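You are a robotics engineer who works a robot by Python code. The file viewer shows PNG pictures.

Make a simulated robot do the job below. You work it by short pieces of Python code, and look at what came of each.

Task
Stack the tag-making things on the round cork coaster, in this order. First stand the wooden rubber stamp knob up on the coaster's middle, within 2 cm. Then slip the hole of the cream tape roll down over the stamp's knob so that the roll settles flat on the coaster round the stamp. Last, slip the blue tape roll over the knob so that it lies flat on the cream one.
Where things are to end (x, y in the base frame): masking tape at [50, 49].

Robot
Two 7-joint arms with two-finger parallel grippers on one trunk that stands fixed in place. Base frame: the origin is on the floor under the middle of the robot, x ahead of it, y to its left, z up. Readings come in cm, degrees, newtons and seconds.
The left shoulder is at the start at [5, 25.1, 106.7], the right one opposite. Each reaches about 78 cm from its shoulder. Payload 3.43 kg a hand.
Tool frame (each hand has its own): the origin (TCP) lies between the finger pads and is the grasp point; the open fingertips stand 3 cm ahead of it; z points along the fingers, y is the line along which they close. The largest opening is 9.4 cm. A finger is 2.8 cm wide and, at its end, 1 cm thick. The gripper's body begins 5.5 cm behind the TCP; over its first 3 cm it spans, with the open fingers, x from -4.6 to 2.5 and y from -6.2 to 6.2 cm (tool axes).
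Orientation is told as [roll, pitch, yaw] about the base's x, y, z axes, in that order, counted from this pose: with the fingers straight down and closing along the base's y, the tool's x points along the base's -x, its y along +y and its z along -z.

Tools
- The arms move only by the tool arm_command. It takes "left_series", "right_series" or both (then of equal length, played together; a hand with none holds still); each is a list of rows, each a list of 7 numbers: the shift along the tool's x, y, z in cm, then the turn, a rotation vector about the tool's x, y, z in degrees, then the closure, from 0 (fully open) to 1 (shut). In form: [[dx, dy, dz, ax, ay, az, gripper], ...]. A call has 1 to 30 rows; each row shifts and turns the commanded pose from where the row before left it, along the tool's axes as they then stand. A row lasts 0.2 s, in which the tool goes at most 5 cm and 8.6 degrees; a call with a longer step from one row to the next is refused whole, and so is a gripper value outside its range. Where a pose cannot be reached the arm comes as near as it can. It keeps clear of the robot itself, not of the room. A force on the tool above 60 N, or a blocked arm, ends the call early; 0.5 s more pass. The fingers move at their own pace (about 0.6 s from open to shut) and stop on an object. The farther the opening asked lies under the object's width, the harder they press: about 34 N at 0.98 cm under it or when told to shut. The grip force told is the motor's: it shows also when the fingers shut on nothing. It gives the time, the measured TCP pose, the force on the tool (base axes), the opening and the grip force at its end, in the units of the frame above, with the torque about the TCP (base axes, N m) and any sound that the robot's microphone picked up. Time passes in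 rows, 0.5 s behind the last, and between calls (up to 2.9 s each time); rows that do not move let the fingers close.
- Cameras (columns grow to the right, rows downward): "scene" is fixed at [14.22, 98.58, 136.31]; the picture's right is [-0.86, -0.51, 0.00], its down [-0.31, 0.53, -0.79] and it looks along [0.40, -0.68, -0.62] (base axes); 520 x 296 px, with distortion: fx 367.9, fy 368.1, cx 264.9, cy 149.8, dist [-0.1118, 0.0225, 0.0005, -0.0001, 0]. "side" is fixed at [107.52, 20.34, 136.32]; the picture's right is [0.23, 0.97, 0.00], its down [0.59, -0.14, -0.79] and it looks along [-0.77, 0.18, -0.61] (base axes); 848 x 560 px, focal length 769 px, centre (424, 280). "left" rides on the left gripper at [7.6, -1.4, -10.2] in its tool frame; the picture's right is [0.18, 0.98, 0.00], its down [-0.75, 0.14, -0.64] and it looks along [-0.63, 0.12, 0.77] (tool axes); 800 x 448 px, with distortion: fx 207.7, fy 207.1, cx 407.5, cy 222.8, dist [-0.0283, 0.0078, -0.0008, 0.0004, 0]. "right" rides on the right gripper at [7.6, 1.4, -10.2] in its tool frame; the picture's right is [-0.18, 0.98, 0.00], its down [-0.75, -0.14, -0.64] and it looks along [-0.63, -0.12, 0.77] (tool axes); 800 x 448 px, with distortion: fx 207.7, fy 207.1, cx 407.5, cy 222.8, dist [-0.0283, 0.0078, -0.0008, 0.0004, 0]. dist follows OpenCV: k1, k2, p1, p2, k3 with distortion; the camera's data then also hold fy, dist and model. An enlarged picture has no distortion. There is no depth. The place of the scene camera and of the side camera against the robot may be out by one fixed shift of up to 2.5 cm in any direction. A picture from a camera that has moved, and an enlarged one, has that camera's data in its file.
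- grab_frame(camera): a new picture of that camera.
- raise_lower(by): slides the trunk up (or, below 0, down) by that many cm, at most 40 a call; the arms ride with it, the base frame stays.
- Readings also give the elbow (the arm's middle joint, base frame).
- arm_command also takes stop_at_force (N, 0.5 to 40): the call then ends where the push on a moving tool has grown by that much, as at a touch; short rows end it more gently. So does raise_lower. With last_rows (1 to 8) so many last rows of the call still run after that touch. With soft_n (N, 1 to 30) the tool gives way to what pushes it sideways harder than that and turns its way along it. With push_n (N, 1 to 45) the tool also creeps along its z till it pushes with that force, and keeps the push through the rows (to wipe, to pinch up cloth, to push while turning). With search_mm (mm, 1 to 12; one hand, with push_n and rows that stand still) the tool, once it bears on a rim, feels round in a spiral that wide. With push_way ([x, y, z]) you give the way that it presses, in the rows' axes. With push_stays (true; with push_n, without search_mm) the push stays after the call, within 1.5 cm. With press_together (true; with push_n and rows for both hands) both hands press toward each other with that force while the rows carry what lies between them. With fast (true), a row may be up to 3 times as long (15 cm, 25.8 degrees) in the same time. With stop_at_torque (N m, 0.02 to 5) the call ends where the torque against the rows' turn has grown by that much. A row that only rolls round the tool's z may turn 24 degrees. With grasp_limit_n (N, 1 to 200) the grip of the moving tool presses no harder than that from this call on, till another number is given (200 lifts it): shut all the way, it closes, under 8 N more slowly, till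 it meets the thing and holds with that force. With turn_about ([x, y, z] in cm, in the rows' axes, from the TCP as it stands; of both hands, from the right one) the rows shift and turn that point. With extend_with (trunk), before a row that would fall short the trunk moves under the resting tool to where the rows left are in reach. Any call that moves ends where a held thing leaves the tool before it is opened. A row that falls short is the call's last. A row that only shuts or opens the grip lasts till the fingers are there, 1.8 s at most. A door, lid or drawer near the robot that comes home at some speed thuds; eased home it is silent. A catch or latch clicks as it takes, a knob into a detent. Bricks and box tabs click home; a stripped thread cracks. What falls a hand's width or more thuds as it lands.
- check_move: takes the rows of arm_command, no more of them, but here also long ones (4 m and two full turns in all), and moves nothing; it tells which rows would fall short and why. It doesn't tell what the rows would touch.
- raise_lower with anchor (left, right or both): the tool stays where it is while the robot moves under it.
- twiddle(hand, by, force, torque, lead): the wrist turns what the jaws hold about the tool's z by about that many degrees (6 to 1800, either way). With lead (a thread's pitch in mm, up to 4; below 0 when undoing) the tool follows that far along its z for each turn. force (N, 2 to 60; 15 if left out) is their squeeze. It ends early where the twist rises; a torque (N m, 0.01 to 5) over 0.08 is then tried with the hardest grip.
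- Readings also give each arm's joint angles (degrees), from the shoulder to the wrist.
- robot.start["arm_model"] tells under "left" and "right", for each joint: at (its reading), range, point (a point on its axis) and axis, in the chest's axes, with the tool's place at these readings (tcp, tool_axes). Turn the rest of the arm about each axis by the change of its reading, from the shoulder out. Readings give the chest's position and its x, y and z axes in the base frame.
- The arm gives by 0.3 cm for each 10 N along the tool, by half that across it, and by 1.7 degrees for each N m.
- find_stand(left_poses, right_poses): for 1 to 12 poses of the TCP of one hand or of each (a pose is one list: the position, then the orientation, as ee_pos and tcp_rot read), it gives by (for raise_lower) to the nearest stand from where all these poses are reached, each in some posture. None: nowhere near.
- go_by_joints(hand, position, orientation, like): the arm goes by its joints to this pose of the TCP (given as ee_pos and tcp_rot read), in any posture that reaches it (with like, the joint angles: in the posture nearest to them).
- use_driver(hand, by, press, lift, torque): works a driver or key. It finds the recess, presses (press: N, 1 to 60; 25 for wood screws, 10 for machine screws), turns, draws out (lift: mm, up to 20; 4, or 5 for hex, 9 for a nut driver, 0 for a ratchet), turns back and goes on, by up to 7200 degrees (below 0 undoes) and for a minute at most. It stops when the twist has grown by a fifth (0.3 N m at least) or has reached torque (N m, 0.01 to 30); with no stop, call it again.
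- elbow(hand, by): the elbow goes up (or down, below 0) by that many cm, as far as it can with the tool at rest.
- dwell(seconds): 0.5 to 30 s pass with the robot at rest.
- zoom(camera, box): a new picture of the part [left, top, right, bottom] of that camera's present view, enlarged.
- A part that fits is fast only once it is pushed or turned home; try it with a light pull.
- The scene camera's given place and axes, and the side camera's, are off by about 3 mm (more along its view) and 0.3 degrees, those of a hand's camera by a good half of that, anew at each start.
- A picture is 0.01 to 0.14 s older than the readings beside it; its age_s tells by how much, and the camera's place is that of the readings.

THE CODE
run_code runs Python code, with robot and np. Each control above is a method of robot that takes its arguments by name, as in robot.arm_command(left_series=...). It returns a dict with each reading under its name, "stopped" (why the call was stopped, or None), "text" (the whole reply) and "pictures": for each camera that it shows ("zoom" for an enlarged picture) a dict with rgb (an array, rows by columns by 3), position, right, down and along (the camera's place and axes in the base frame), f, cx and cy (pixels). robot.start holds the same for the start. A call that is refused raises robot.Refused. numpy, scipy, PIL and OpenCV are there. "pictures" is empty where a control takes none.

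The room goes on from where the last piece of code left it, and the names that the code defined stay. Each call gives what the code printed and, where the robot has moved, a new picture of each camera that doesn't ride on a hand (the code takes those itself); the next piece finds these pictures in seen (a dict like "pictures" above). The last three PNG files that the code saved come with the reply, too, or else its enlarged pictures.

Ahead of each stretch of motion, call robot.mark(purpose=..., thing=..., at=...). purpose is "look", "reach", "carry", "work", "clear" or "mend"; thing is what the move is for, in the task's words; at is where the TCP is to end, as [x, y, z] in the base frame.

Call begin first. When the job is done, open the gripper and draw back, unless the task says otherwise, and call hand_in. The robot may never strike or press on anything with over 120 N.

Request:
begin()

```text
The code runs in /workdir/runs/start0.
clock: 0.0
left_ee_pos: [34.07, 36.35, 100.82]
left_tcp_rot: [0.0, 0.0, 0.0]
left_wrist_force: [-0.5, -0.1, 0.0]
left_torque: [0.01, 0.01, 0.03]
left_gripper_width: 9.41
left_finger_force: 0.1
left_joint angles: [-12.9, 114.8, 26.7, 117.3, 117.0, -89.3, 35.8]
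left_elbow: [9.65, 51.45, 119.15]
right_ee_pos: [39.77, 5.9, 105.36]
right_tcp_rot: [-0.1, 0.0, -0.1]
right_wrist_force: [0.2, 0.3, -1.1]
right_torque: [-0.01, -0.01, 0.01]
right_gripper_width: 9.41
right_finger_force: 0.0
right_joint angles: [107.7, -4.3, -77.7, 71.5, -76.2, 105.5, -100.4]
right_elbow: [33.12, -21.03, 116.07]
trunk travel left (down, up): [-28.2, 14.9]
chest position: [-0.17, 0.04, 106.62]
chest axes: [[1.0, 0.0, 0.0], [0.0, 1.0, 0.0], [0.0, 0.0, 1.0]]
at 0 s; pictures: scene, side
```

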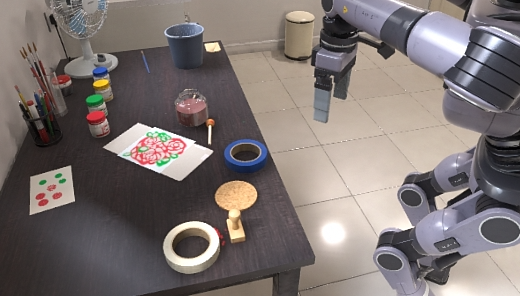

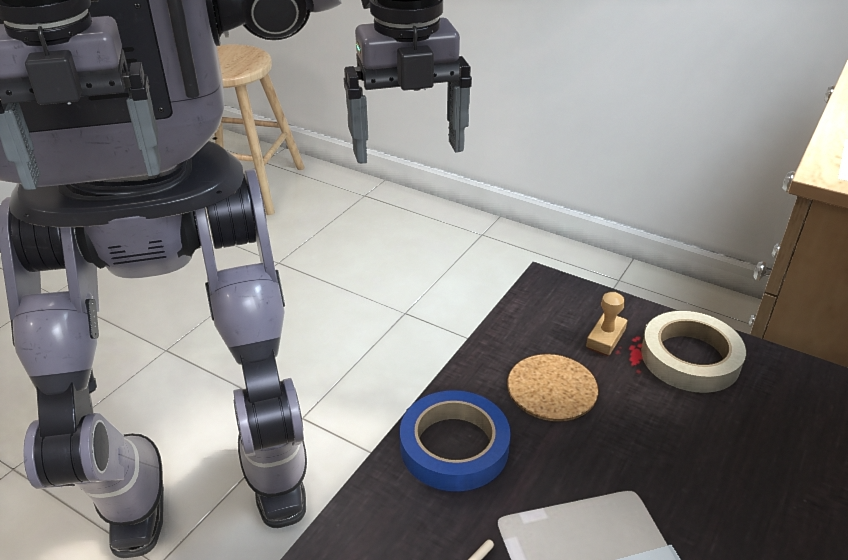

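```python
from PIL import Image
print(robot.start.keys())
for k,p in robot.start['pictures'].items(): print(k,{a:b for a,b in p.items() if a!='rgb'})
zs=robot.zoom(camera='side',box=[490,270,770,455])['pictures']['zoom']
zc=robot.zoom(camera='scene',box=[140,130,300,290])['pictures']['zoom']
zb=robot.zoom(camera='side',box=[380,340,620,500])['pictures']['zoom']
for z in (zs,zc,zb): print({a:(b if a!='rgb' else b.shape) for a,b in z.items()})
print(robot.start['arm_model'])
```

```text
dict_keys(['stopped', 'text', 'clock', 'left_ee_pos', 'left_tcp_rot', 'left_wrist_force', 'left_torque', 'left_gripper_width', 'left_finger_force', 'left_joint angles', 'left_elbow', 'right_ee_pos', 'right_tcp_rot', 'right_wrist_force', 'right_torque', 'right_gripper_width', 'right_finger_force', 'right_joint angles', 'right_elbow', 'trunk travel left (down, up)', 'chest position', 'chest axes', 'pictures', 'arm_model'])
scene {'position': array([ 14.22,  98.58, 136.31]), 'right': array([-0.8614, -0.508 ,  0.    ]), 'down': array([-0.3127,  0.5302, -0.7881]), 'along': array([ 0.4004, -0.6788, -0.6155]), 'f': 367.9, 'cx': 264.9, 'cy': 149.8, 'fy': 368.1, 'dist': array([-1.118e-01,  2.250e-02,  5.000e-04, -1.000e-04,  0.000e+00]), 'model': 'radial', 'age_s': 0.086}
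right {'position': array([ 32.35,   7.49, 115.5 ]), 'right': array([ 0.1831,  0.9831, -0.0011]), 'down': array([ 0.7535, -0.1396,  0.6425]), 'along': array([ 0.6314, -0.1186, -0.7663]), 'f': 207.7, 'cx': 407.5, 'cy': 222.8, 'fy': 207.1, 'dist': array([-0.0283,  0.0078, -0.0008,  0.0004,  0.    ]), 'model': 'radial', 'age_s': 0.031}
left {'position': array([ 26.58,  34.92, 111.18]), 'right': array([-0.1852,  0.9827,  0.0011]), 'down': array([0.7529, 0.1412, 0.6427]), 'along': array([ 0.6315,  0.1198, -0.7661]), 'f': 207.7, 'cx': 407.5, 'cy': 222.8, 'fy': 207.1, 'dist': array([-0.0283,  0.0078, -0.0008,  0.0004,  0.    ]), 'model': 'radial', 'age_s': 0.034}
side {'position': array([107.52,  20.34, 136.32]), 'right': array([0.2331, 0.9725, 0.    ]), 'down': array([ 0.5916, -0.1418, -0.7936]), 'along': array([-0.7718,  0.185 , -0.6084]), 'f': 769.3, 'cx': 424.0, 'cy': 280.0, 'age_s': 0.069}
{'position': array([107.52,  20.34, 136.32]), 'right': array([0.2331, 0.9725, 0.    ]), 'down': array([ 0.5916, -0.1418, -0.7936]), 'along': array([-0.7718,  0.185 , -0.6084]), 'f': 2328.7, 'cx': -199.6, 'cy': 30.3, 'age_s': 0.069, 'rgb': (560, 848, 3)}
{'position': array([ 14.22,  98.58, 136.31]), 'right': array([-0.8614, -0.508 ,  0.    ]), 'down': array([-0.3127,  0.5302, -0.7881]), 'along': array([ 0.4004, -0.6788, -0.6155]), 'f': 661.5, 'cx': 343.4, 'cy': 36.0, 'age_s': 0.086, 'rgb': (295, 520, 3)}
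{'position': array([107.52,  20.34, 136.32]), 'right': array([0.2331, 0.9725, 0.    ]), 'down': array([ 0.5916, -0.1418, -0.7936]), 'along': array([-0.7718,  0.185 , -0.6084]), 'f': 2692.5, 'cx': 158.0, 'cy': -210.0, 'age_s': 0.069, 'rgb': (560, 848, 3)}
{'left': {'at': [-12.92, 114.81, 26.66, 117.31, 116.98, -89.28, 35.8], 'range': [[-66.0, 170.0], [-23.0, 147.0], [-147.0, 147.0], [2.0, 144.0], [-164.0, 164.0], [-115.0, 115.0], [-172.0, 172.0]], 'point': [[5.0, 18.67, 0.0], [5.0, 25.11, 0.0], [5.84, 33.22, 3.65], [9.72, 51.75, 12.57], [18.25, 47.81, 13.36], [34.15, 36.38, 13.12], [34.15, 36.38, 7.62]], 'axis': [[0.0, -1.0, 0.0], [0.9747, 0.0, -0.2235], [-0.0938, -0.9077, -0.409], [0.256, 0.375, -0.891], [-0.8118, 0.5837, 0.0124], [-0.5838, -0.8119, -0.0004], [-0.0004, -0.0002, 1.0]], 'slides': [False, False, False, False, False, False, False], 'tcp': [34.15, 36.38, -5.88], 'tool_axes': [[-1.0, -0.0014, -0.0004], [-0.0014, 1.0, 0.0002], [0.0004, 0.0002, -1.0]]}, 'right': {'at': [107.69, -4.32, -77.68, 71.52, -76.18, 105.49, -100.37], 'range': [[-66.0, 170.0], [-23.0, 147.0], [-147.0, 147.0], [2.0, 144.0], [-164.0, 164.0], [-115.0, 115.0], [-172.0, 172.0]], 'point': [[5.0, -18.67, 0.0], [5.0, -25.11, 0.0], [13.48, -24.44, 2.71], [33.0, -20.92, 9.38], [36.49, -12.66, 12.31], [39.88, 5.9, 17.55], [39.88, 5.9, 12.05]], 'axis': [[0.0, -1.0, 0.0], [0.3039, 0.0, -0.9527], [0.95, 0.0753, 0.303], [-0.2816, -0.2128, 0.9357], [0.1732, 0.9478, 0.2676], [-0.9837, 0.1797, 0.0001], [0.0, 0.0006, -1.0]], 'slides': [False, False, False, False, False, False, False], 'tcp': [39.88, 5.91, -1.45], 'tool_axes': [[-1.0, -0.0003, 0.0], [-0.0003, 1.0, 0.0006], [0.0, 0.0006, -1.0]]}}
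at 0 s; pictures: 002_zoom.png, 003_zoom.png, 004_zoom.png
```

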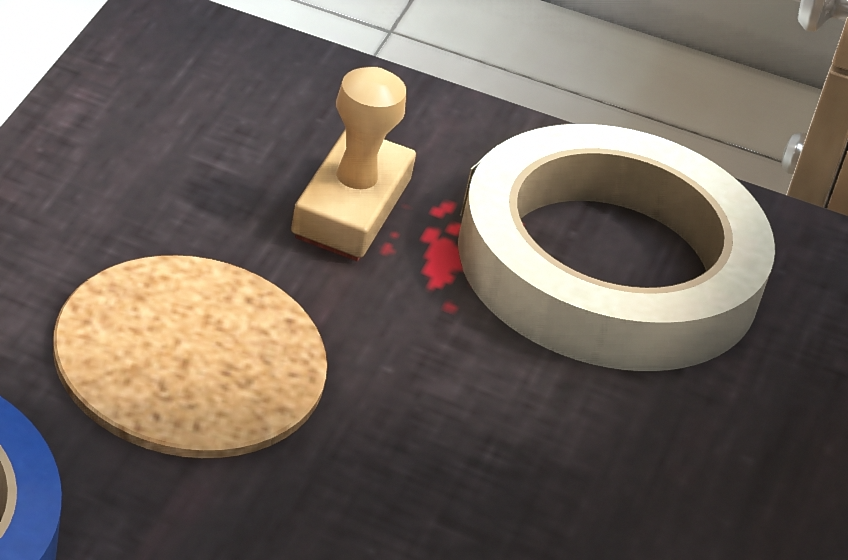

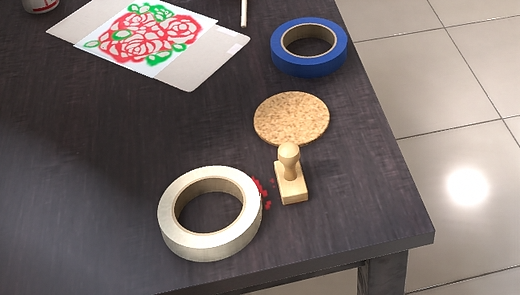

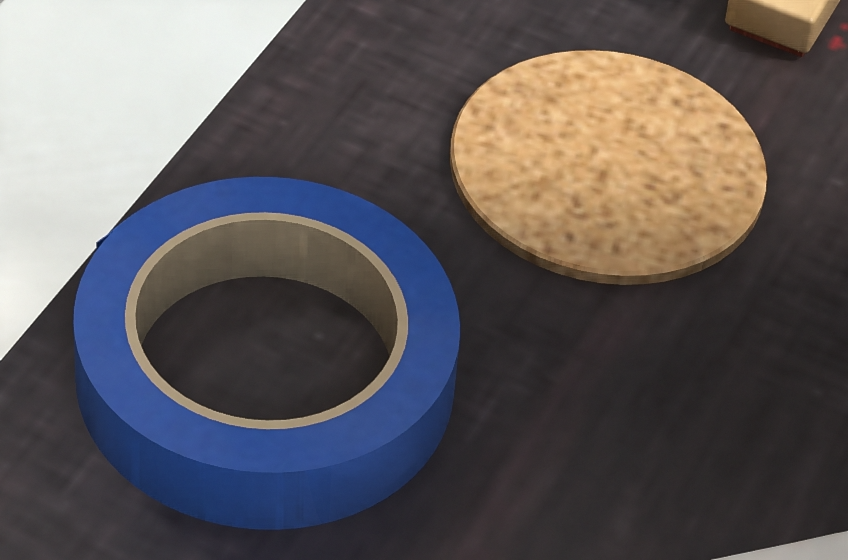

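```python
import cv2
L0=robot.grab_frame(camera='left')['pictures']['left']
R0=robot.grab_frame(camera='right')['pictures']['right']
Image.fromarray(L0['rgb']).save('L0.png');Image.fromarray(R0['rgb']).save('R0.png')
def ray(p,u,v):
    fy=p.get('fy',p['f'])
    if 'dist' in p:
        K=np.array([[p['f'],0,p['cx']],[0,fy,p['cy']],[0,0,1]])
        x,y=cv2.undistortPoints(np.array([[[u,v]]],float),K,np.array(p['dist']))[0,0]
    else: x,y=(u-p['cx'])/p['f'],(v-p['cy'])/fy
    d=x*np.array(p['right'])+y*np.array(p['down'])+np.array(p['along'])
    return np.array(p['position'],float),d/np.linalg.norm(d)
def onz(p,u,v,z):
    o,d=ray(p,u,v); return o+d*(z-o[2])/d[2]
def proj(p,P):
    P=np.atleast_2d(P)-p['position']
    c=np.stack([P@p['right'],P@p['down'],P@p['along']],1)
    K=np.array([[p['f'],0,p['cx']],[0,p.get('fy',p['f']),p['cy']],[0,0,1]])
    return cv2.projectPoints(c,np.zeros(3),np.zeros(3),K,np.array(p.get('dist',np.zeros(5)),float))[0][:,0]
def tri(*rs):
    A=sum(np.eye(3)-np.outer(d,d) for o,d in rs); b=sum((np.eye(3)-np.outer(d,d))@o for o,d in rs)
    P=np.linalg.solve(A,b); return P,[round(float(np.linalg.norm(np.cross(P-o,d))),2) for o,d in rs]
print('coaster',tri(ray(zs,190,352),ray(zc,291,117)))
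print('cream',tri(ray(zs,621,220),ray(zc,210,205)))
print('blue',tri(ray(zb,266,320),ray(zc,309,39)))
print('knob',tri(ray(zs,373,82),ray(zc,289,148)))
```

```text
coaster (array([51.5373862 , 48.66710548, 74.48174471]), [0.11, 0.11])
cream (array([50.4461667 , 66.26291744, 76.43644934]), [0.0, 0.0])
blue (array([57.05643204, 35.72378276, 76.51538638]), [0.07, 0.07])
knob (array([45.24912675, 57.82911577, 80.6624335 ]), [0.1, 0.1])
at 0 s; pictures: L0.png, R0.png
```

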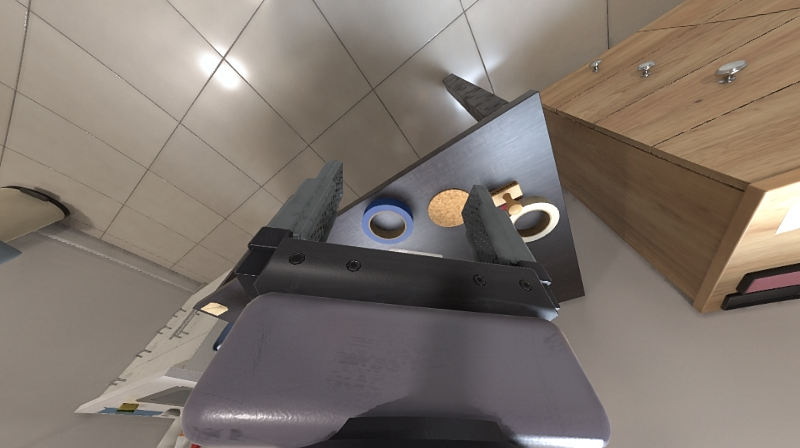

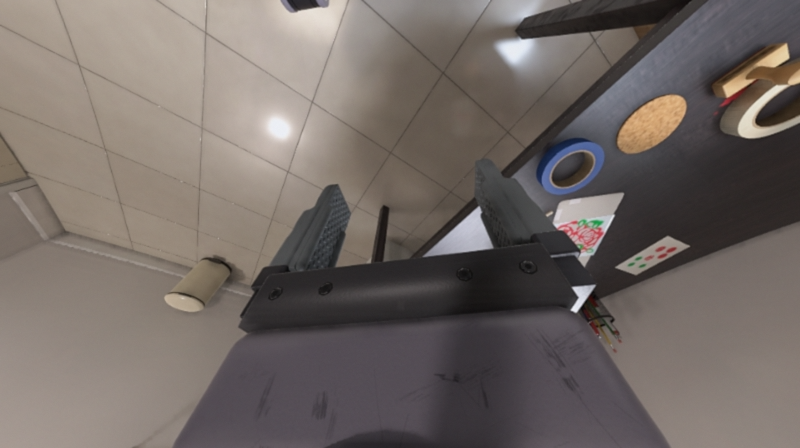

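```python
zl=robot.zoom(camera='left',box=[350,160,570,270])['pictures']['zoom']
zr=robot.zoom(camera='right',box=[520,30,800,210])['pictures']['zoom']
zst=robot.zoom(camera='side',box=[560,280,660,365])['pictures']['zoom']
for z in (zl,zr,zst): print({a:(b if a!='rgb' else b.shape) for a,b in z.items()})
```

```text
{'position': array([ 26.58,  34.92, 111.18]), 'right': array([-0.1852,  0.9827,  0.0011]), 'down': array([0.7529, 0.1412, 0.6427]), 'along': array([ 0.6315,  0.1198, -0.7661]), 'f': 745.8, 'cx': 207.4, 'cy': 252.1, 'age_s': 0.034, 'rgb': (448, 800, 3)}
{'position': array([ 32.35,   7.49, 115.5 ]), 'right': array([ 0.1831,  0.9831, -0.0011]), 'down': array([ 0.7535, -0.1396,  0.6425]), 'along': array([ 0.6314, -0.1186, -0.7663]), 'f': 503.0, 'cx': -209.5, 'cy': 477.6, 'age_s': 0.031, 'rgb': (448, 800, 3)}
{'position': array([107.52,  20.34, 136.32]), 'right': array([0.2331, 0.9725, 0.    ]), 'down': array([ 0.5916, -0.1418, -0.7936]), 'along': array([-0.7718,  0.185 , -0.6084]), 'f': 5068.3, 'cx': -801.4, 'cy': 0.0, 'age_s': 0.069, 'rgb': (560, 848, 3)}
at 0 s; pictures: 007_zoom.png, 008_zoom.png, 009_zoom.png
```

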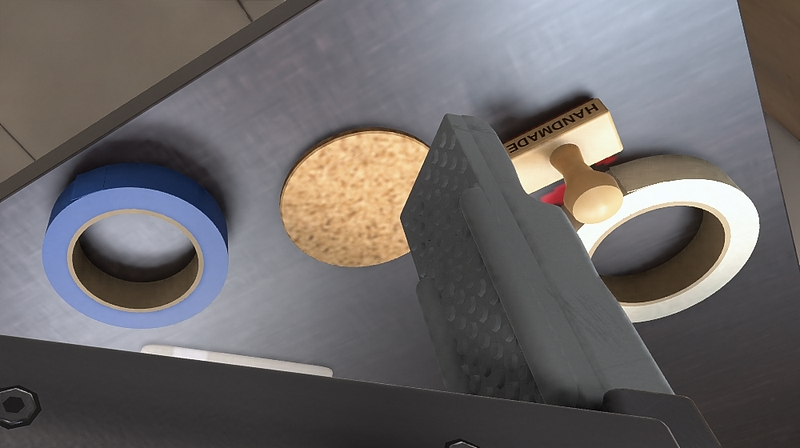

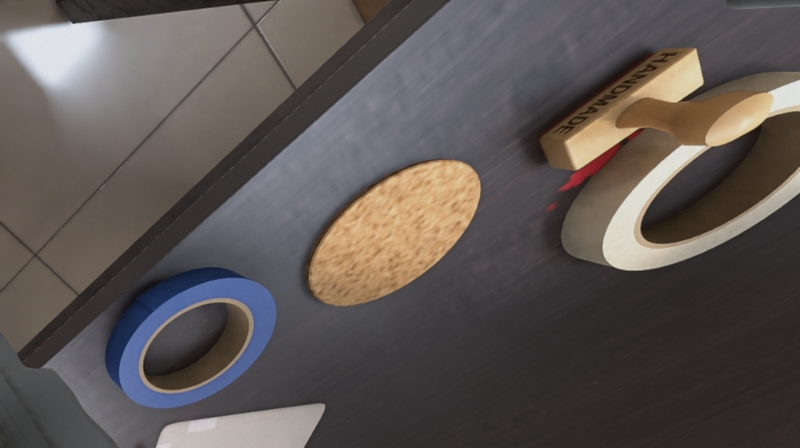

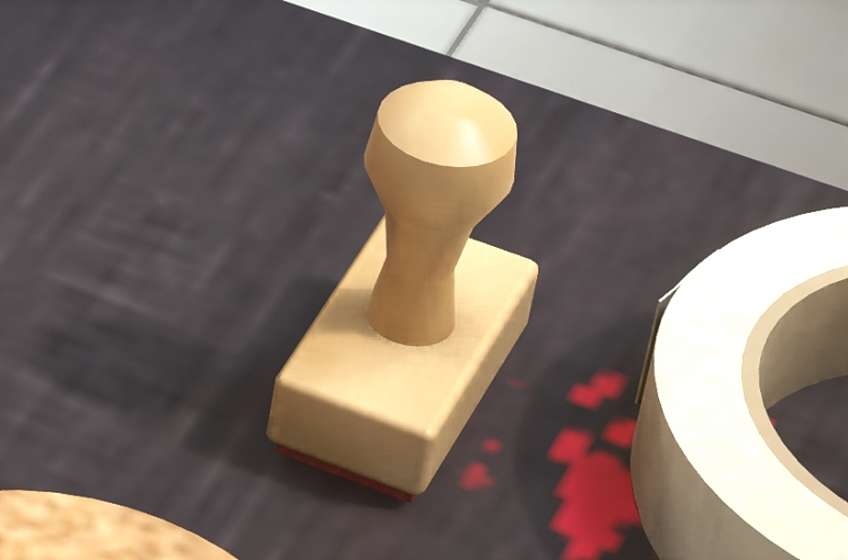

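```python
from scipy.optimize import least_squares
obs={
'coaster':[(zs,1,[(55,335),(170,255),(327,365),(210,450),(100,266),(280,289)]),(zb,1,[(452,148),(590,50),(767,178),(625,276)]),(zc,1,[(253,120),(292,91),(329,116)]),
   (zl,0,[(280,206),(352,267),(370,131),(300,166)]),(zr,0,[(309,275),(340,305),(480,185),(450,161),(420,269),(370,193)])],
'blue_out':[(zb,1,[(74,320),(262,177),(460,322),(268,472)]),(zl,0,[(43,252),(140,328),(229,262),(130,187)]),(zr,0,[(119,372),(160,408),(276,312),(232,278)]),(zc,1,[(270,41),(348,40),(308,17)])],
'blue_in':[(zb,1,[(135,316),(265,220),(398,318),(268,420)]),(zl,0,[(73,254),(133,215),(198,262),(138,308)]),(zr,0,[(143,367),(168,390),(249,325),(224,302)])],
'cream_out':[(zs,1,[(467,200),(590,124),(774,245),(655,322)]),(zc,1,[(157,210),(212,165),(262,203),(205,249)]),(zl,0,[(759,218),(690,179),(640,321)]),(zr,0,[(603,250),(630,270)])],
'cream_in':[(zs,1,[(518,203),(600,153),(725,238),(645,287)]),(zl,0,[(724,230),(680,206),(632,303)]),(zr,0,[(641,232),(660,244)])],
}
names=list(obs)
def unpack(x):
    return {'coaster':(x[3:6],x[6]),'blue_out':(x[7:10],x[10]),'blue_in':(x[7:10],x[11]),'cream_out':(x[12:15],x[15]),'cream_in':(x[12:15],x[16])}
def sh(p,s): q=dict(p);q['position']=p['position']+s;return q
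def res(x):
    m=unpack(x);r=[]
    for n in names:
        c,rad=m[n]
        for p,fx,pts in obs[n]:
            q=sh(p,x[:3]*fx)
            for u,v in pts: r.append(np.linalg.norm(onz(q,u,v,c[2])[:2]-c[:2])-rad)
    K=x[17:20]
    for p,fx,uv in [(zst,1,(447,120)),(zc,1,(289,149)),(zl,0,(597,203)),(zr,0,(740,119))]:
        o,d=ray(sh(p,x[:3]*fx),*uv); r+=list(np.cross(K-o,d))
    return np.array(r)
x0=np.array([0,0,0,51.5,48.7,74.5,5,57,35.7,76.5,5.5,3.8,50.4,66.3,76.4,5.5,3.8,45,58,80.6])
f=least_squares(res,x0,loss='soft_l1',f_scale=.15)
np.set_printoptions(precision=2,suppress=True)
print(f.x[:3],unpack(f.x),f.x[17:],np.std(f.fun),np.abs(f.fun).max())
S=f.x[:3]
```

```text
[-0.75  0.37  0.99] {'coaster': (array([50.61, 49.03, 75.57]), np.float64(4.97757942445868)), 'blue_out': (array([56.12, 36.19, 77.49]), np.float64(5.593201972040371)), 'blue_in': (array([56.12, 36.19, 77.49]), np.float64(3.780212533029851)), 'cream_out': (array([49.73, 66.54, 77.56]), np.float64(5.621002273250634)), 'cream_in': (array([49.73, 66.54, 77.56]), np.float64(3.777601731292856))} [44.52 58.19 81.48] 0.11598135430694564 0.34002343397717194
at 0 s; pictures: none, as the robot has not moved
```

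```python
Zst,Zs,Zc,Zb=[sh(p,S) for p in (zst,zs,zc,zb)]
# stamp base top corners
print('near-right top', tri(ray(Zst,432,436),ray(zr,572,171)))
print('near-left top', tri(ray(Zst,277,378),ray(zr,553,138)))
print('far-right top', tri(ray(Zst,539,262),ray(zr,704,84),ray(zl,623,150),ray(Zc,282,198)))
print('far-left top', tri(ray(zr,696,48),ray(zl,609,110),ray(Zc,308,193)))
for z in (76.6,76.9,77.2):
    print(z,[onz(Zst,*uv,z) for uv in [(432,436),(277,378),(539,262)]])
for z in (75,75.2):
    print(z,[onz(Zst,*uv,z) for uv in [(411,502),(277,452)]])
# profile along knob axis
for z in np.arange(75,82.5,.5):
    print(z,proj(Zst,[44.45,58.2,z]))
print('scale px/cm',5068/((np.array([44.45,58.2,80])-Zst['position'])@Zst['along']))
# roll bottoms
for z in (74.9,75.1,75.3):
    print(z,np.linalg.norm(onz(Zb,270,529,z)[:2]-[56.12,36.19]),np.linalg.norm(onz(Zb,268,472,77.49)[:2]-[56.12,36.19]),np.linalg.norm(onz(Zs,640,371,z)[:2]-[49.73,66.54]),np.linalg.norm(onz(Zs,655,322,77.56)[:2]-[49.73,66.54]),np.linalg.norm(onz(Zb,625,285,z)[:2]-[50.61,49.03]),np.linalg.norm(onz(Zb,625,276,75.57)[:2]-[50.61,49.03]))
```

```text
near-right top (array([47.54, 57.22, 76.93]), [0.03, 0.03])
near-left top (array([45.29, 55.21, 76.6 ]), [0.18, 0.18])
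far-right top (array([43.68, 61.23, 76.85]), [0.14, 0.15, 0.2, 0.18])
far-left top (array([41.63, 59.23, 76.79]), [0.18, 0.18, 0.09])
76.6 [array([47.19, 57.45, 76.6 ]), array([45.11, 55.39, 76.6 ]), array([43.25, 61.36, 76.6 ])]
76.9 [array([47.48, 57.27, 76.9 ]), array([45.42, 55.22, 76.9 ]), array([43.56, 61.16, 76.9 ])]
77.2 [array([47.78, 57.08, 77.2 ]), array([45.72, 55.05, 77.2 ]), array([43.88, 60.96, 77.2 ])]
75 [array([47.15, 57.31, 75.  ]), array([45.36, 55.51, 75.  ])]
75.2 [array([47.34, 57.2 , 75.2 ]), array([45.56, 55.39, 75.2 ])]
75.0 [[394.43 395.9 ]]
75.5 [[398.35 375.49]]
76.0 [[402.31 354.94]]
76.5 [[406.28 334.27]]
77.0 [[410.29 313.45]]
77.5 [[414.32 292.49]]
78.0 [[418.38 271.4 ]]
78.5 [[422.47 250.16]]
79.0 [[426.58 228.79]]
79.5 [[430.72 207.26]]
80.0 [[434.89 185.59]]
80.5 [[439.09 163.78]]
81.0 [[443.31 141.81]]
81.5 [[447.57 119.7 ]]
82.0 [[451.85  97.43]]
scale px/cm 56.37217516959667
74.9 5.531491403258951 5.606088399524103 5.461781886132894 5.600838048885685 4.808171058202972 5.052819619552038
75.1 5.683357439943504 5.606088399524103 5.660754101645062 5.600838048885685 4.990014045692449 5.052819619552038
75.3 5.835232274232795 5.606088399524103 5.861117907105594 5.600838048885685 5.172191660930285 5.052819619552038
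at 0 s; pictures: none, as the robot has not moved
```

```python
from scipy.spatial.transform import Rotation as Ro, Slerp
R00=np.diag([-1.,1,-1])
def Rm(rpy): return Ro.from_euler('xyz',rpy,degrees=True).as_matrix()@R00
side=sh(robot.start['pictures']['side'],S)
print('cabinet corner',tri(ray(side,789,190),ray(L0,752,186)))
print('table corner',tri(ray(side,533,262),ray(L0,539,92)))
poses=[[44.5,58.2,81,0,0,-45],[44.5,58.2,88,0,0,-45],[50.6,49,81.5,0,0,-45],[46.4,63.2,78.5,0,0,-45],[46.4,63.2,88,0,0,-45],[47.3,45.7,79,0,0,-45],[47.3,45.7,89,0,0,-45],[52.8,32.9,78.5,0,0,-45]]
print(robot.find_stand(left_poses=poses)['text'])
def rows_from(p0,R0_,Ps,Rs,gs):
    rows=[];p=np.array(p0,float);R=R0_
    for P,Rn,g in zip(Ps,Rs,gs):
        rows.append([*map(float,R.T@(P-p)),*map(float,Ro.from_matrix(R.T@Rn).as_rotvec(degrees=True)),float(g)])
        p,R=np.array(P,float),Rn
    return rows
st=robot.start
rows=rows_from(st['left_ee_pos'],Rm(st['left_tcp_rot']),[np.array(poses[i][:3]) for i in (1,0,2,4,3,4,6,5,6,7)],[Rm([0,0,-45])]*10,[0]*10)
print(robot.check_move(left_series=rows)['text'])
```

```text
cabinet corner (array([32.21, 88.35, 84.51]), [0.16, 0.16])
table corner (array([27.48, 55.1 , 75.18]), [0.04, 0.04])
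by: None
left hand would fall short: row 5, 6, 10 (row 5: joint 1, 5 at its end (1 is at the shoulder); short by 6.0 cm and 0.0 degrees; another posture of the arm reaches the last pose; with extend_with the robot looks for a place from which the rows are in reach)
at 0 s; pictures: scene, side
```

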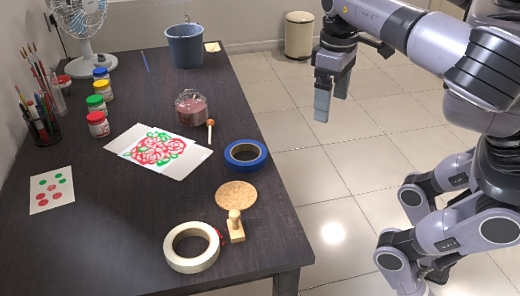

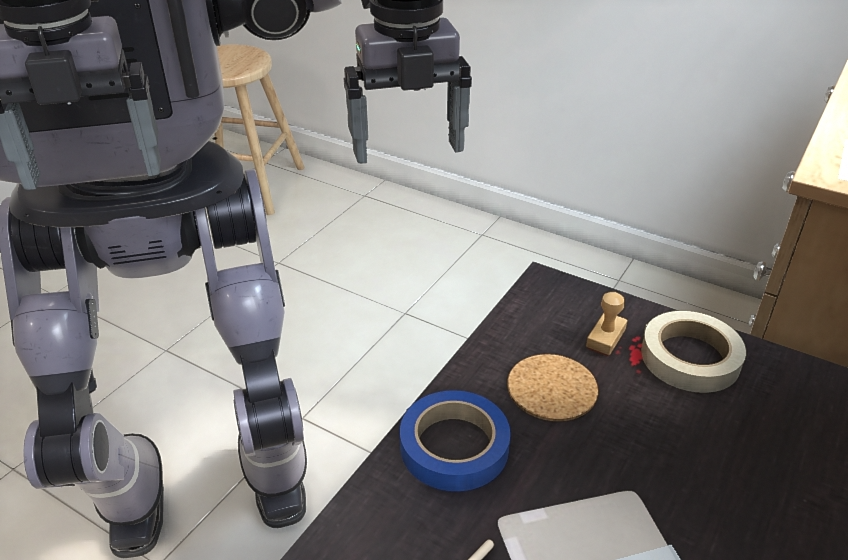

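```python
for p in poses: print(p,robot.find_stand(left_poses=[p])['text'])
for seq in [(1,),(1,0),(1,0,1,2),(1,0,1,2,6,4),(1,0,1,2,6,4,3),(1,0,1,2,6,7)]:
    rows=rows_from(st['left_ee_pos'],Rm(st['left_tcp_rot']),[np.array(poses[i][:3]) for i in seq],[Rm([0,0,-45])]*10,[0]*10)
    r=robot.check_move(left_series=rows);print(seq,r['text'])
print(r.keys())
am=st['arm_model']['left']
def fk(q,dz=0):
    R=np.eye(3);t=np.zeros(3);pts=[]
    for i in range(7):
        a=np.array(am['axis'][i]);a/=np.linalg.norm(a);p=np.array(am['point'][i])
        pts.append(R@p+t)
        Ri=Ro.from_rotvec(a*np.radians(q[i]-am['at'][i])).as_matrix()
        t=R@(p-Ri@p)+t;R=R@Ri
    c=np.array(st['chest position'])+[0,0,dz]
    return R@am['tcp']+t+c,R@np.array(am['tool_axes']).T,np.array(pts)+c
for e in (2,10,20,30,40,50):
    q=list(am['at']);q[3]=e;P=fk(q)[2];print(e,np.linalg.norm(P[5]-P[1]))
```

```text
[44.5, 58.2, 81, 0, 0, -45] by: 0.0
[44.5, 58.2, 88, 0, 0, -45] by: 0.0
[50.6, 49, 81.5, 0, 0, -45] by: 0.0
[46.4, 63.2, 78.5, 0, 0, -45] by: None
[46.4, 63.2, 88, 0, 0, -45] by: None
[47.3, 45.7, 79, 0, 0, -45] by: -10.0
[47.3, 45.7, 89, 0, 0, -45] by: 0.0
[52.8, 32.9, 78.5, 0, 0, -45] by: -10.0
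(1,) every row is in reach
(1, 0) every row is in reach
(1, 0, 1, 2) every row is in reach
(1, 0, 1, 2, 6, 4) every row is in reach
(1, 0, 1, 2, 6, 4, 3) left hand would fall short: row 7 (row 7: joint 1, 5 at its end (1 is at the shoulder); short by 6.0 cm and 0.0 degrees; another posture of the arm reaches the last pose; with extend_with the robot looks for a place from which the rows are in reach)
(1, 0, 1, 2, 6, 7) left hand would fall short: row 6 (row 6: joint 1, 2 at its end (1 is at the shoulder); short by 2.2 cm and 0.0 degrees; another posture of the arm reaches the last pose; with extend_with the robot looks for a place from which the rows are in reach)
dict_keys(['stopped', 'text', 'left hand would fall short', 'pictures'])
2 58.62460615299354
10 58.68991306611168
20 58.36965991117788
30 57.60530128207401
40 56.40265939266312
50 54.77089547542023
at 0 s; pictures: scene, side
```

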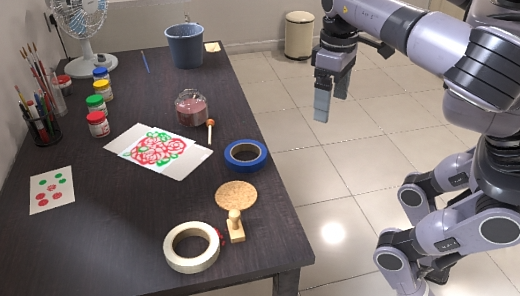

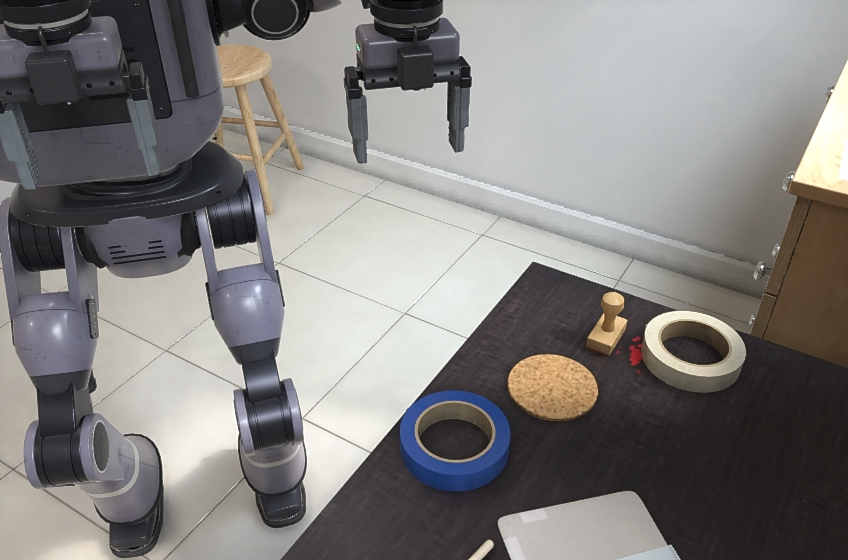

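```python
lo,hi=np.array(am['range']).T
def ik(P,R,q0,dz,m=8):
    def r(q):
        p,Rq,_=fk(q,dz)
        return np.r_[p-P,Ro.from_matrix(Rq@R.T).as_rotvec(degrees=True)*.3,(q-q0)*.001]
    s=least_squares(r,np.clip(q0,lo+m+.01,hi-m-.01),bounds=(lo+m,hi-m))
    return s.x,np.linalg.norm(s.fun[:6])
for dz in (-10,-14,-18):
    q=np.array(am['at']);print(dz)
    for i in (1,0,2,6,4,3,4,6,5,7):
        q,e=ik(np.array(poses[i][:3]),Rm([0,0,-45]),q,dz);print('  ',poses[i][:3],q.round(0),round(e,2),fk(q,dz)[2][3].round(0))
for p in ([46.4,63.2,78.5,0,0,-45],[46.1,62.9,78.5,0,0,-45],[45.8,62.6,78.5,0,0,-45],[45.4,62.2,78.5,0,0,-45],[46.4,63.2,78.5,3,0,-45],[46.4,63.2,78.5,6,0,-45]): print(p,robot.find_stand(left_poses=[p])['text'])
# emulate a lower trunk by raising targets
for dz in (10,14,18):
    seq=(1,0,1,2,6,4,3,4,6,5,6,7,6,5)
    rows=rows_from(st['left_ee_pos'],Rm(st['left_tcp_rot']),[np.array(poses[i][:3])+[0,0,dz] for i in seq],[Rm([0,0,-45])]*20,[0]*20)
    print(dz,robot.check_move(left_series=rows)['text'])
```

```text
-10
   [44.5, 58.2, 88] [-43. 120.  32.  60. 116. -88. -57.] 0.0 [ 17.  50. 107.]
   [44.5, 58.2, 81] [-49. 117.  31.  64. 115. -79. -56.] 0.0 [ 17.  51. 105.]
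   [50.6, 49, 81.5] [-56. 130.  35.  64. 121. -76. -45.] 0.0 [ 22.  47. 106.]
   [47.3, 45.7, 89] [-41. 127.  34.  76. 120. -85. -37.] 0.0 [ 19.  48. 110.]
   [46.4, 63.2, 88] [-58. 128.  34.  33. 125. -91. -74.] 0.0 [ 22.  48. 105.]
   [46.4, 63.2, 78.5] [-58. 133.   0.  45. 156. -69. -78.] 0.49 [ 23.  47. 106.]
   [46.4, 63.2, 88] [-54. 136.   0.  33. 156. -85. -81.] 0.0 [ 23.  46. 108.]
   [47.3, 45.7, 89] [-34. 139.  12.  76. 138. -74. -45.] 0.0 [ 19.  44. 114.]
   [47.3, 45.7, 79] [-44. 137.  11.  81. 135. -60. -43.] 0.0 [ 22.  45. 111.]
   [52.8, 32.9, 78.5] [-58. 139.  40.  83. 119. -64. -20.] 1.6 [ 25.  44. 108.]
-14
   [44.5, 58.2, 88] [-41. 122.  33.  56. 117. -94. -59.] 0.0 [ 17.  50. 104.]
   [44.5, 58.2, 81] [-45. 118.  31.  62. 115. -84. -56.] 0.0 [ 17.  51. 102.]
   [50.6, 49, 81.5] [-53. 131.  36.  62. 122. -82. -46.] 0.0 [ 22.  47. 104.]
   [47.3, 45.7, 89] [-39. 129.  36.  72. 121. -90. -38.] 0.0 [ 19.  47. 107.]
   [46.4, 63.2, 88] [-58. 132.  32.  23. 128. -97. -78.] 0.0 [ 23.  46. 102.]
   [46.4, 63.2, 78.5] [-58. 130.  15.  39. 142. -79. -75.] 0.0 [ 22.  48. 101.]
   [46.4, 63.2, 88] [-56. 135.  16.  23. 143. -95. -80.] 0.0 [ 24.  46. 103.]
   [47.3, 45.7, 89] [-32. 139.  16.  72. 137. -81. -45.] 0.0 [ 19.  44. 111.]
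   [47.3, 45.7, 79] [-40. 136.  14.  80. 133. -67. -42.] 0.0 [ 20.  46. 108.]
   [52.8, 32.9, 78.5] [-58. 139.  46.  79. 118. -74. -20.] 0.82 [ 25.  44. 104.]
-18
   [44.5, 58.2, 88] [-40. 126.  34.  50. 118. -99. -61.] 0.0 [ 18.  49. 102.]
   [44.5, 58.2, 81] [-42. 120.  33.  59. 116. -90. -57.] 0.0 [17. 50. 99.]
   [50.6, 49, 81.5] [-50. 132.  37.  59. 122. -87. -47.] 0.0 [ 22.  46. 101.]
   [47.3, 45.7, 89] [-37. 132.  38.  67. 123. -95. -40.] 0.0 [ 19.  46. 104.]
   [46.4, 63.2, 88] [ -58.  139.    8.   13.  152. -101.  -84.] 0.43 [25. 44. 99.]
   [46.4, 63.2, 78.5] [-55. 134.   6.  35. 150. -83. -79.] 0.0 [23. 46. 99.]
   [46.4, 63.2, 88] [ -58.  139.    8.   13.  152. -101.  -84.] 0.43 [25. 44. 99.]
   [47.3, 45.7, 89] [-32. 139.  21.  67. 135. -89. -45.] 0.0 [ 18.  44. 107.]
   [47.3, 45.7, 79] [-37. 134.  18.  78. 131. -75. -41.] 0.0 [ 19.  46. 104.]
   [52.8, 32.9, 78.5] [-58. 139.  53.  75. 117. -82. -20.] 0.41 [ 25.  43. 100.]
[46.4, 63.2, 78.5, 0, 0, -45] by: None
[46.1, 62.9, 78.5, 0, 0, -45] by: None
[45.8, 62.6, 78.5, 0, 0, -45] by: -10.0
[45.4, 62.2, 78.5, 0, 0, -45] by: -10.0
[46.4, 63.2, 78.5, 3, 0, -45] by: -10.0
[46.4, 63.2, 78.5, 6, 0, -45] by: -10.0
10 every row is in reach
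14 every row is in reach
18 left hand would fall short: row 6, 8 (row 6: the arm is stretched; short by 1.1 cm and 0.0 degrees; another posture of the arm reaches the last pose; with extend_with the robot looks for a place from which the rows are in reach)
at 0 s; pictures: scene, side
```

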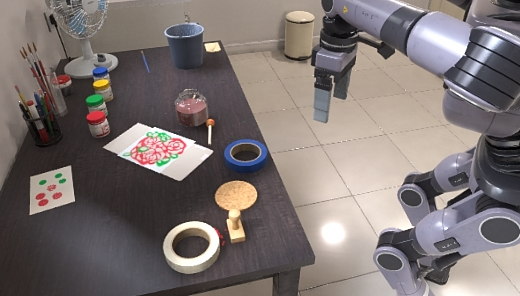

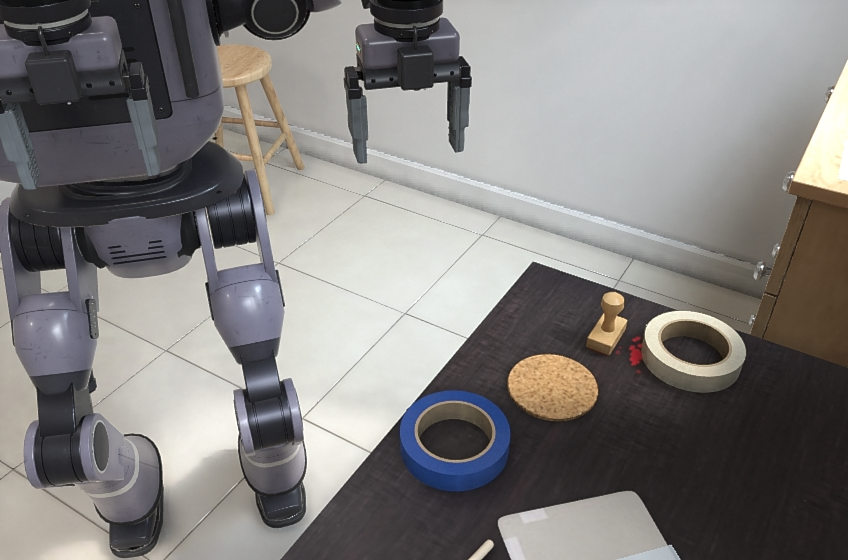

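```python
def show(r):
    print('stopped',r['stopped'],{k:r[k] for k in r if k.startswith('left') or k in('chest position','clock') or 'sound' in k})
def path(p0,R0_,wps,R1,g0,g1,vmax=3.5,rnd=2.5,n=None,rot_span=(0,1),g_span=(0,1)):
    # rounded polyline, eased timing
    pts=[np.array(p0,float)]+[np.array(w,float) for w in wps]
    D=[pts[0]]
    for i in range(1,len(pts)-1):
        a,b,c=pts[i-1:i+2]
        ra=min(rnd,np.linalg.norm(b-a)/2);rc=min(rnd,np.linalg.norm(c-b)/2)
        A=b+(a-b)/np.linalg.norm(a-b)*ra;C=b+(c-b)/np.linalg.norm(c-b)*rc
        D+=[(1-t)**2*A+2*t*(1-t)*b+t*t*C for t in np.linspace(0,1,12)]
    D=np.array(D+[pts[-1]]);s=np.r_[0,np.cumsum(np.linalg.norm(np.diff(D,axis=0),axis=1))]
    ang=np.degrees(Ro.from_matrix(R0_.T@R1).magnitude())
    if n is None: n=max(2,int(np.ceil(max(1.5*s[-1]/vmax,1.5*ang/7.5/(rot_span[1]-rot_span[0])))))
    t=np.arange(1,n+1)/n;u=t*t*(3-2*t)
    Ps=np.stack([np.interp(u*s[-1],s,D[:,k]) for k in range(3)],1)
    sp=lambda a:np.clip((u-a[0])/(a[1]-a[0]),0,1)
    Rs=Slerp([0,1],Ro.from_matrix([R0_,R1]))(sp(rot_span)).as_matrix()
    return rows_from(p0,R0_,Ps,Rs,g0+(g1-g0)*sp(g_span))
cl=lambda w:float(np.clip(1-w/9.4,0,1))
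RY=Rm([0,0,-45])
robot.mark(purpose='reach',thing='wooden rubber stamp',at=[44.5,58.2,81])
r=robot.raise_lower(by=-12);show(r)
rows=path(r['left_ee_pos'],Rm(r['left_tcp_rot']),[[44.5,58.2,87]],RY,0,cl(5.6))
print(robot.check_move(left_series=rows)['text'])
r=robot.arm_command(left_series=rows);show(r)
print(r['pictures'].keys())
L1=robot.grab_frame(camera='left')['pictures']['left'];Image.fromarray(L1['rgb']).save('L1.png')
z1=robot.zoom(camera='left',box=[280,90,530,230])['pictures']['zoom'];Image.fromarray(z1['rgb']).save('z1.png')
```

```text
stopped None {'clock': 2.0, 'left_ee_pos': [34.14, 36.34, 88.87], 'left_tcp_rot': [0.0, -0.1, 0.0], 'left_wrist_force': [0.9, -0.4, -0.5], 'left_torque': [0.01, 0.01, 0.01], 'left_gripper_width': 9.41, 'left_finger_force': 0.2, 'left_joint angles': [-12.8, 114.9, 26.7, 117.3, 117.1, -89.3, 35.8], 'left_elbow': [10.02, 51.97, 107.09], 'chest position': [0.13, -0.02, 94.76]}
every row is in reach
stopped None {'clock': 4.6, 'left_ee_pos': [44.52, 58.35, 86.94], 'left_tcp_rot': [-0.3, 0.1, -45.1], 'left_wrist_force': [-0.8, 0.0, -0.2], 'left_torque': [0.0, 0.03, 0.04], 'left_gripper_width': 5.65, 'left_finger_force': 0.0, 'left_joint angles': [-41.6, 120.1, 31.0, 59.4, 116.5, -89.6, -57.6], 'left_elbow': [16.87, 50.02, 105.38], "left joints allow a turn about the tool's z of": [110.0, -240.0], 'chest position': [0.13, -0.02, 94.76]}
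dict_keys([])
at 5 s; pictures: scene, side, L1.png, z1.png
```

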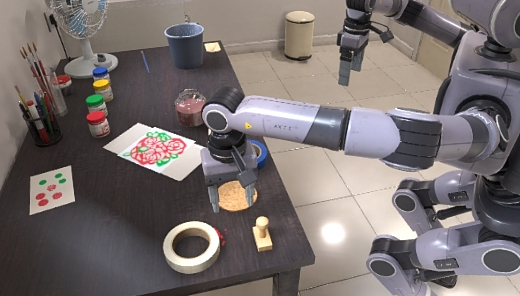

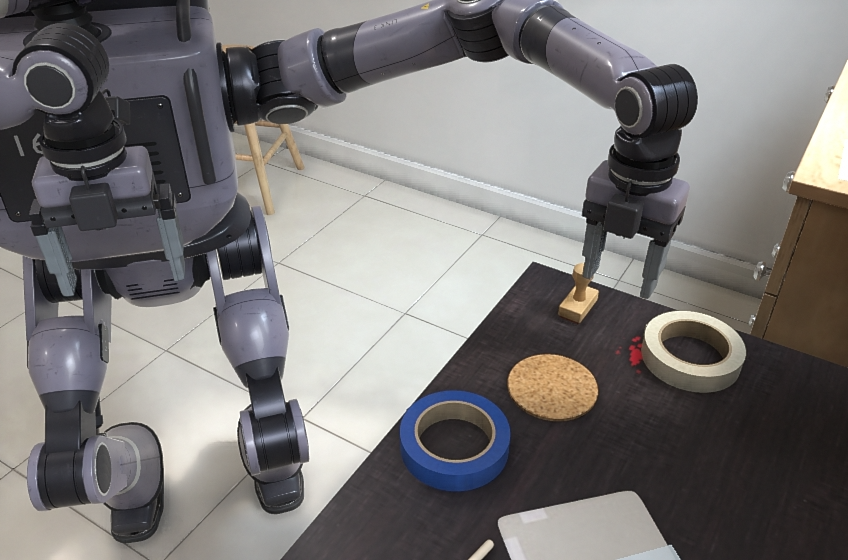

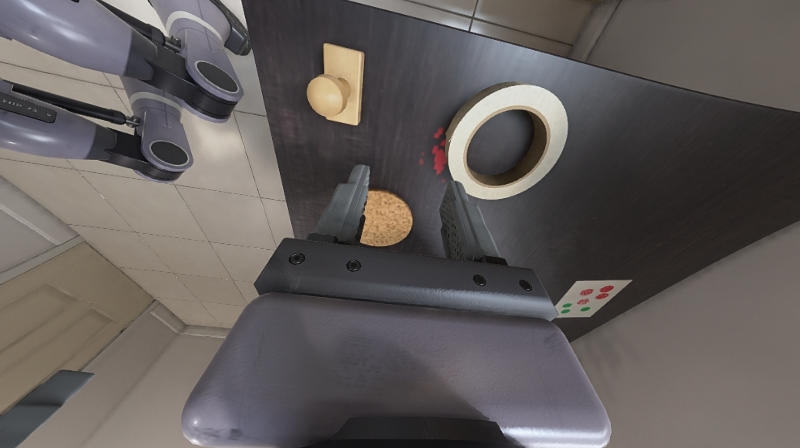

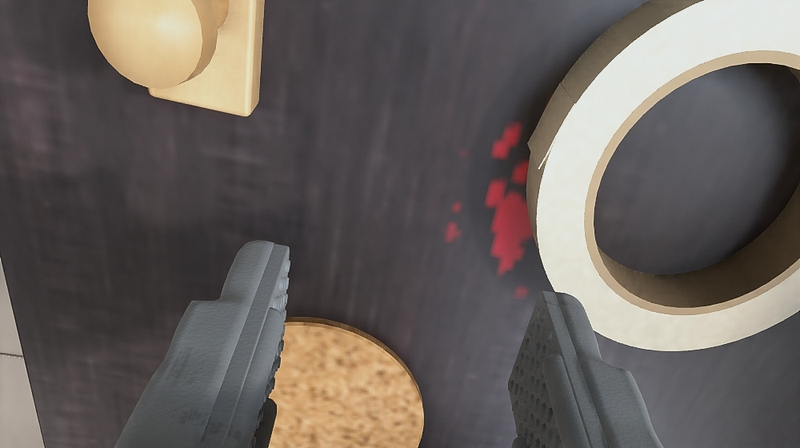

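```python
print(r['text'])
z2=robot.zoom(camera='left',box=[250,30,430,135])['pictures']['zoom']
z3=sh(robot.zoom(camera='side',box=[530,250,640,335])['pictures']['zoom'],S)
z4=sh(robot.zoom(camera='scene',box=[220,205,305,260])['pictures']['zoom'],S)
```

```text
clock: 4.6
left_ee_pos: [44.52, 58.35, 86.94]
left_tcp_rot: [-0.3, 0.1, -45.1]
left_wrist_force: [-0.8, 0.0, -0.2]
left_torque: [0.0, 0.03, 0.04]
left_gripper_width: 5.65
left_finger_force: 0.0
left_joint angles: [-41.6, 120.1, 31.0, 59.4, 116.5, -89.6, -57.6]
left_elbow: [16.87, 50.02, 105.38]
right_ee_pos: [39.84, 5.78, 93.22]
right_tcp_rot: [-0.1, 0.0, -0.1]
right_wrist_force: [0.9, -0.9, -0.9]
right_torque: [-0.01, 0.01, -0.02]
right_gripper_width: 9.41
right_finger_force: 0.1
right_joint angles: [107.7, -4.3, -77.6, 71.6, -76.2, 105.5, -100.3]
right_elbow: [33.36, -20.78, 103.99]
left joints allow a turn about the tool's z of: [110.0, -240.0]
trunk travel left (down, up): [-16.2, 26.9]
chest position: [0.13, -0.02, 94.76]
chest axes: [[1.0, 0.0, 0.0], [0.0, 1.0, 0.0], [0.0, 0.0, 1.0]]
at 5 s; pictures: 044_zoom.png, 045_zoom.png, 046_zoom.png
```

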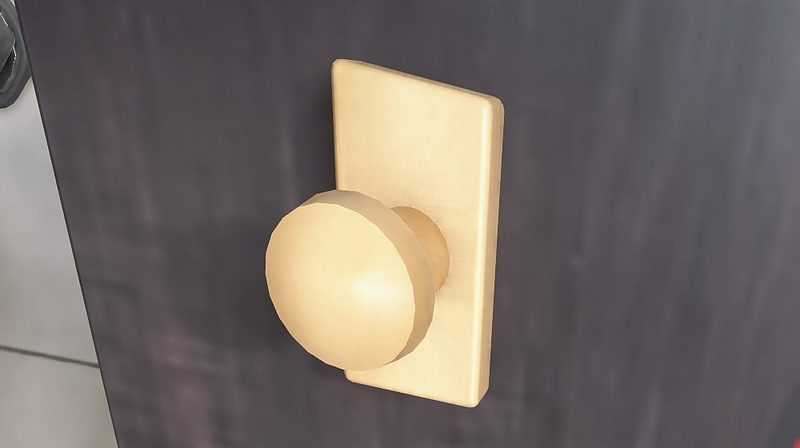

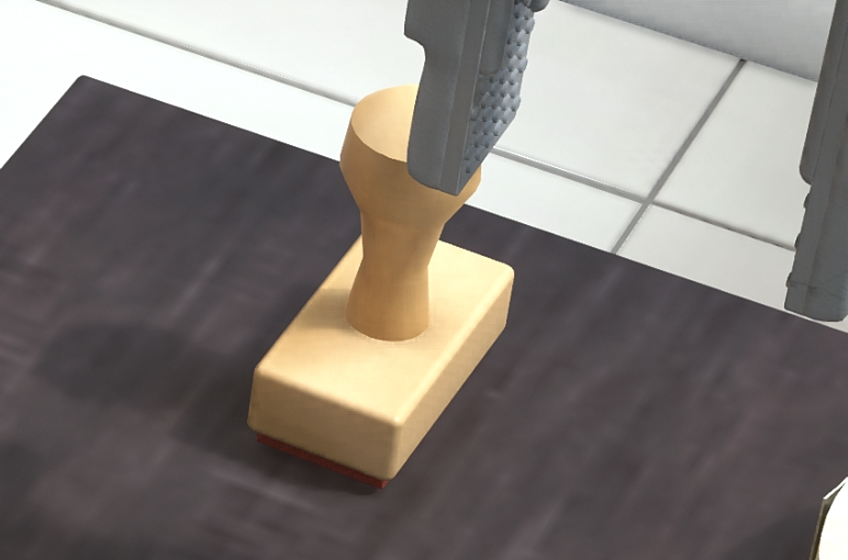

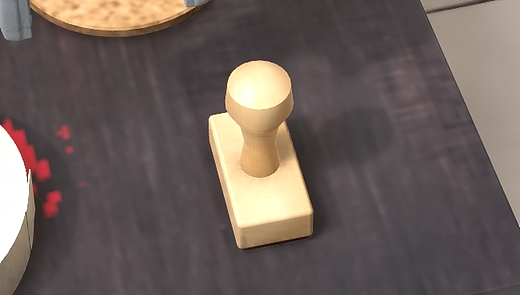

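```python
print('knob',tri(ray(z2,338,286),ray(z4,259,85)))
print('knob on z',onz(z2,338,286,81.4))
cs=[onz(z2,*uv,76.9) for uv in [(333,58),(494,97),(475,409),(345,380)]]
print(cs,np.mean(cs,0))
d=(cs[0]+cs[1]-cs[2]-cs[3])/2;print('long',np.linalg.norm(d),np.degrees(np.arctan2(d[1],d[0])))
print(tri(ray(z2,475,409),ray(z3,398,422),ray(z4,209,116)),tri(ray(z2,494,97),ray(z3,515,267),ray(z4,234,226)),tri(ray(z2,345,380),ray(z3,254,369)),tri(ray(z2,333,58),ray(z4,313,212)))
def circ(c,r,n=120): 
    a=np.linspace(0,2*np.pi,n);return np.array(c)+np.stack([r*np.cos(a),r*np.sin(a),0*a],1)
def overlay(p,sets,name):
    im=p['rgb'].copy()
    for P in sets:
        for u,v in proj(p,P):
            if abs(u)<5000 and abs(v)<5000: cv2.circle(im,(int(round(u)),int(round(v))),1,(0,255,0),-1)
    Image.fromarray(im).save(name)
m=unpack(f.x)
z5=robot.zoom(camera='left',box=[330,70,600,255])['pictures']['zoom']
overlay(z5,[circ(*m[k]) for k in m],'o.png')
```

```text
knob (array([37.45, 57.96, 83.31]), [0.79, 0.79])
knob on z [36.86 56.53 81.4 ]
[array([34.06, 57.53, 76.9 ]), array([36.11, 59.55, 76.9 ]), array([39.86, 55.52, 76.9 ]), array([37.8 , 53.57, 76.9 ])] [36.96 56.54 76.9 ]
long 5.473278143636191 133.16759294184783
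(array([40.8 , 56.07, 76.88]), [1.09, 0.34, 0.79]) (array([37.1 , 60.1 , 77.01]), [1.11, 0.32, 0.85]) (array([38.19, 53.95, 76.57]), [0.62, 0.62]) (array([34.81, 58.49, 78.22]), [0.77, 0.77])
at 5 s; pictures: o.png
```

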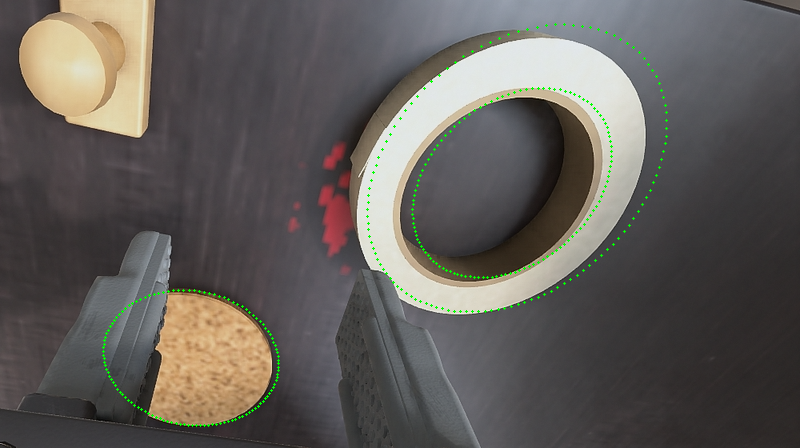

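```python
z6=robot.zoom(camera='side',box=[560,210,700,305])['pictures']['zoom']
z7=robot.zoom(camera='scene',box=[190,170,280,222])['pictures']['zoom']
print({a:b for a,b in z5.items() if a!='rgb'})
Image.fromarray(z5['rgb']).save('a.png');Image.fromarray(z6['rgb']).save('b.png');Image.fromarray(z7['rgb']).save('c.png')
```

```text
{'position': array([38.11, 62.52, 97.3 ]), 'right': array([ 0.57,  0.82, -0.  ]), 'down': array([ 0.63, -0.43,  0.64]), 'along': array([ 0.53, -0.37, -0.77]), 'f': 490.6, 'cx': 260.5, 'cy': 369.7, 'age_s': 0.036}
at 5 s; pictures: a.png, b.png, c.png
```

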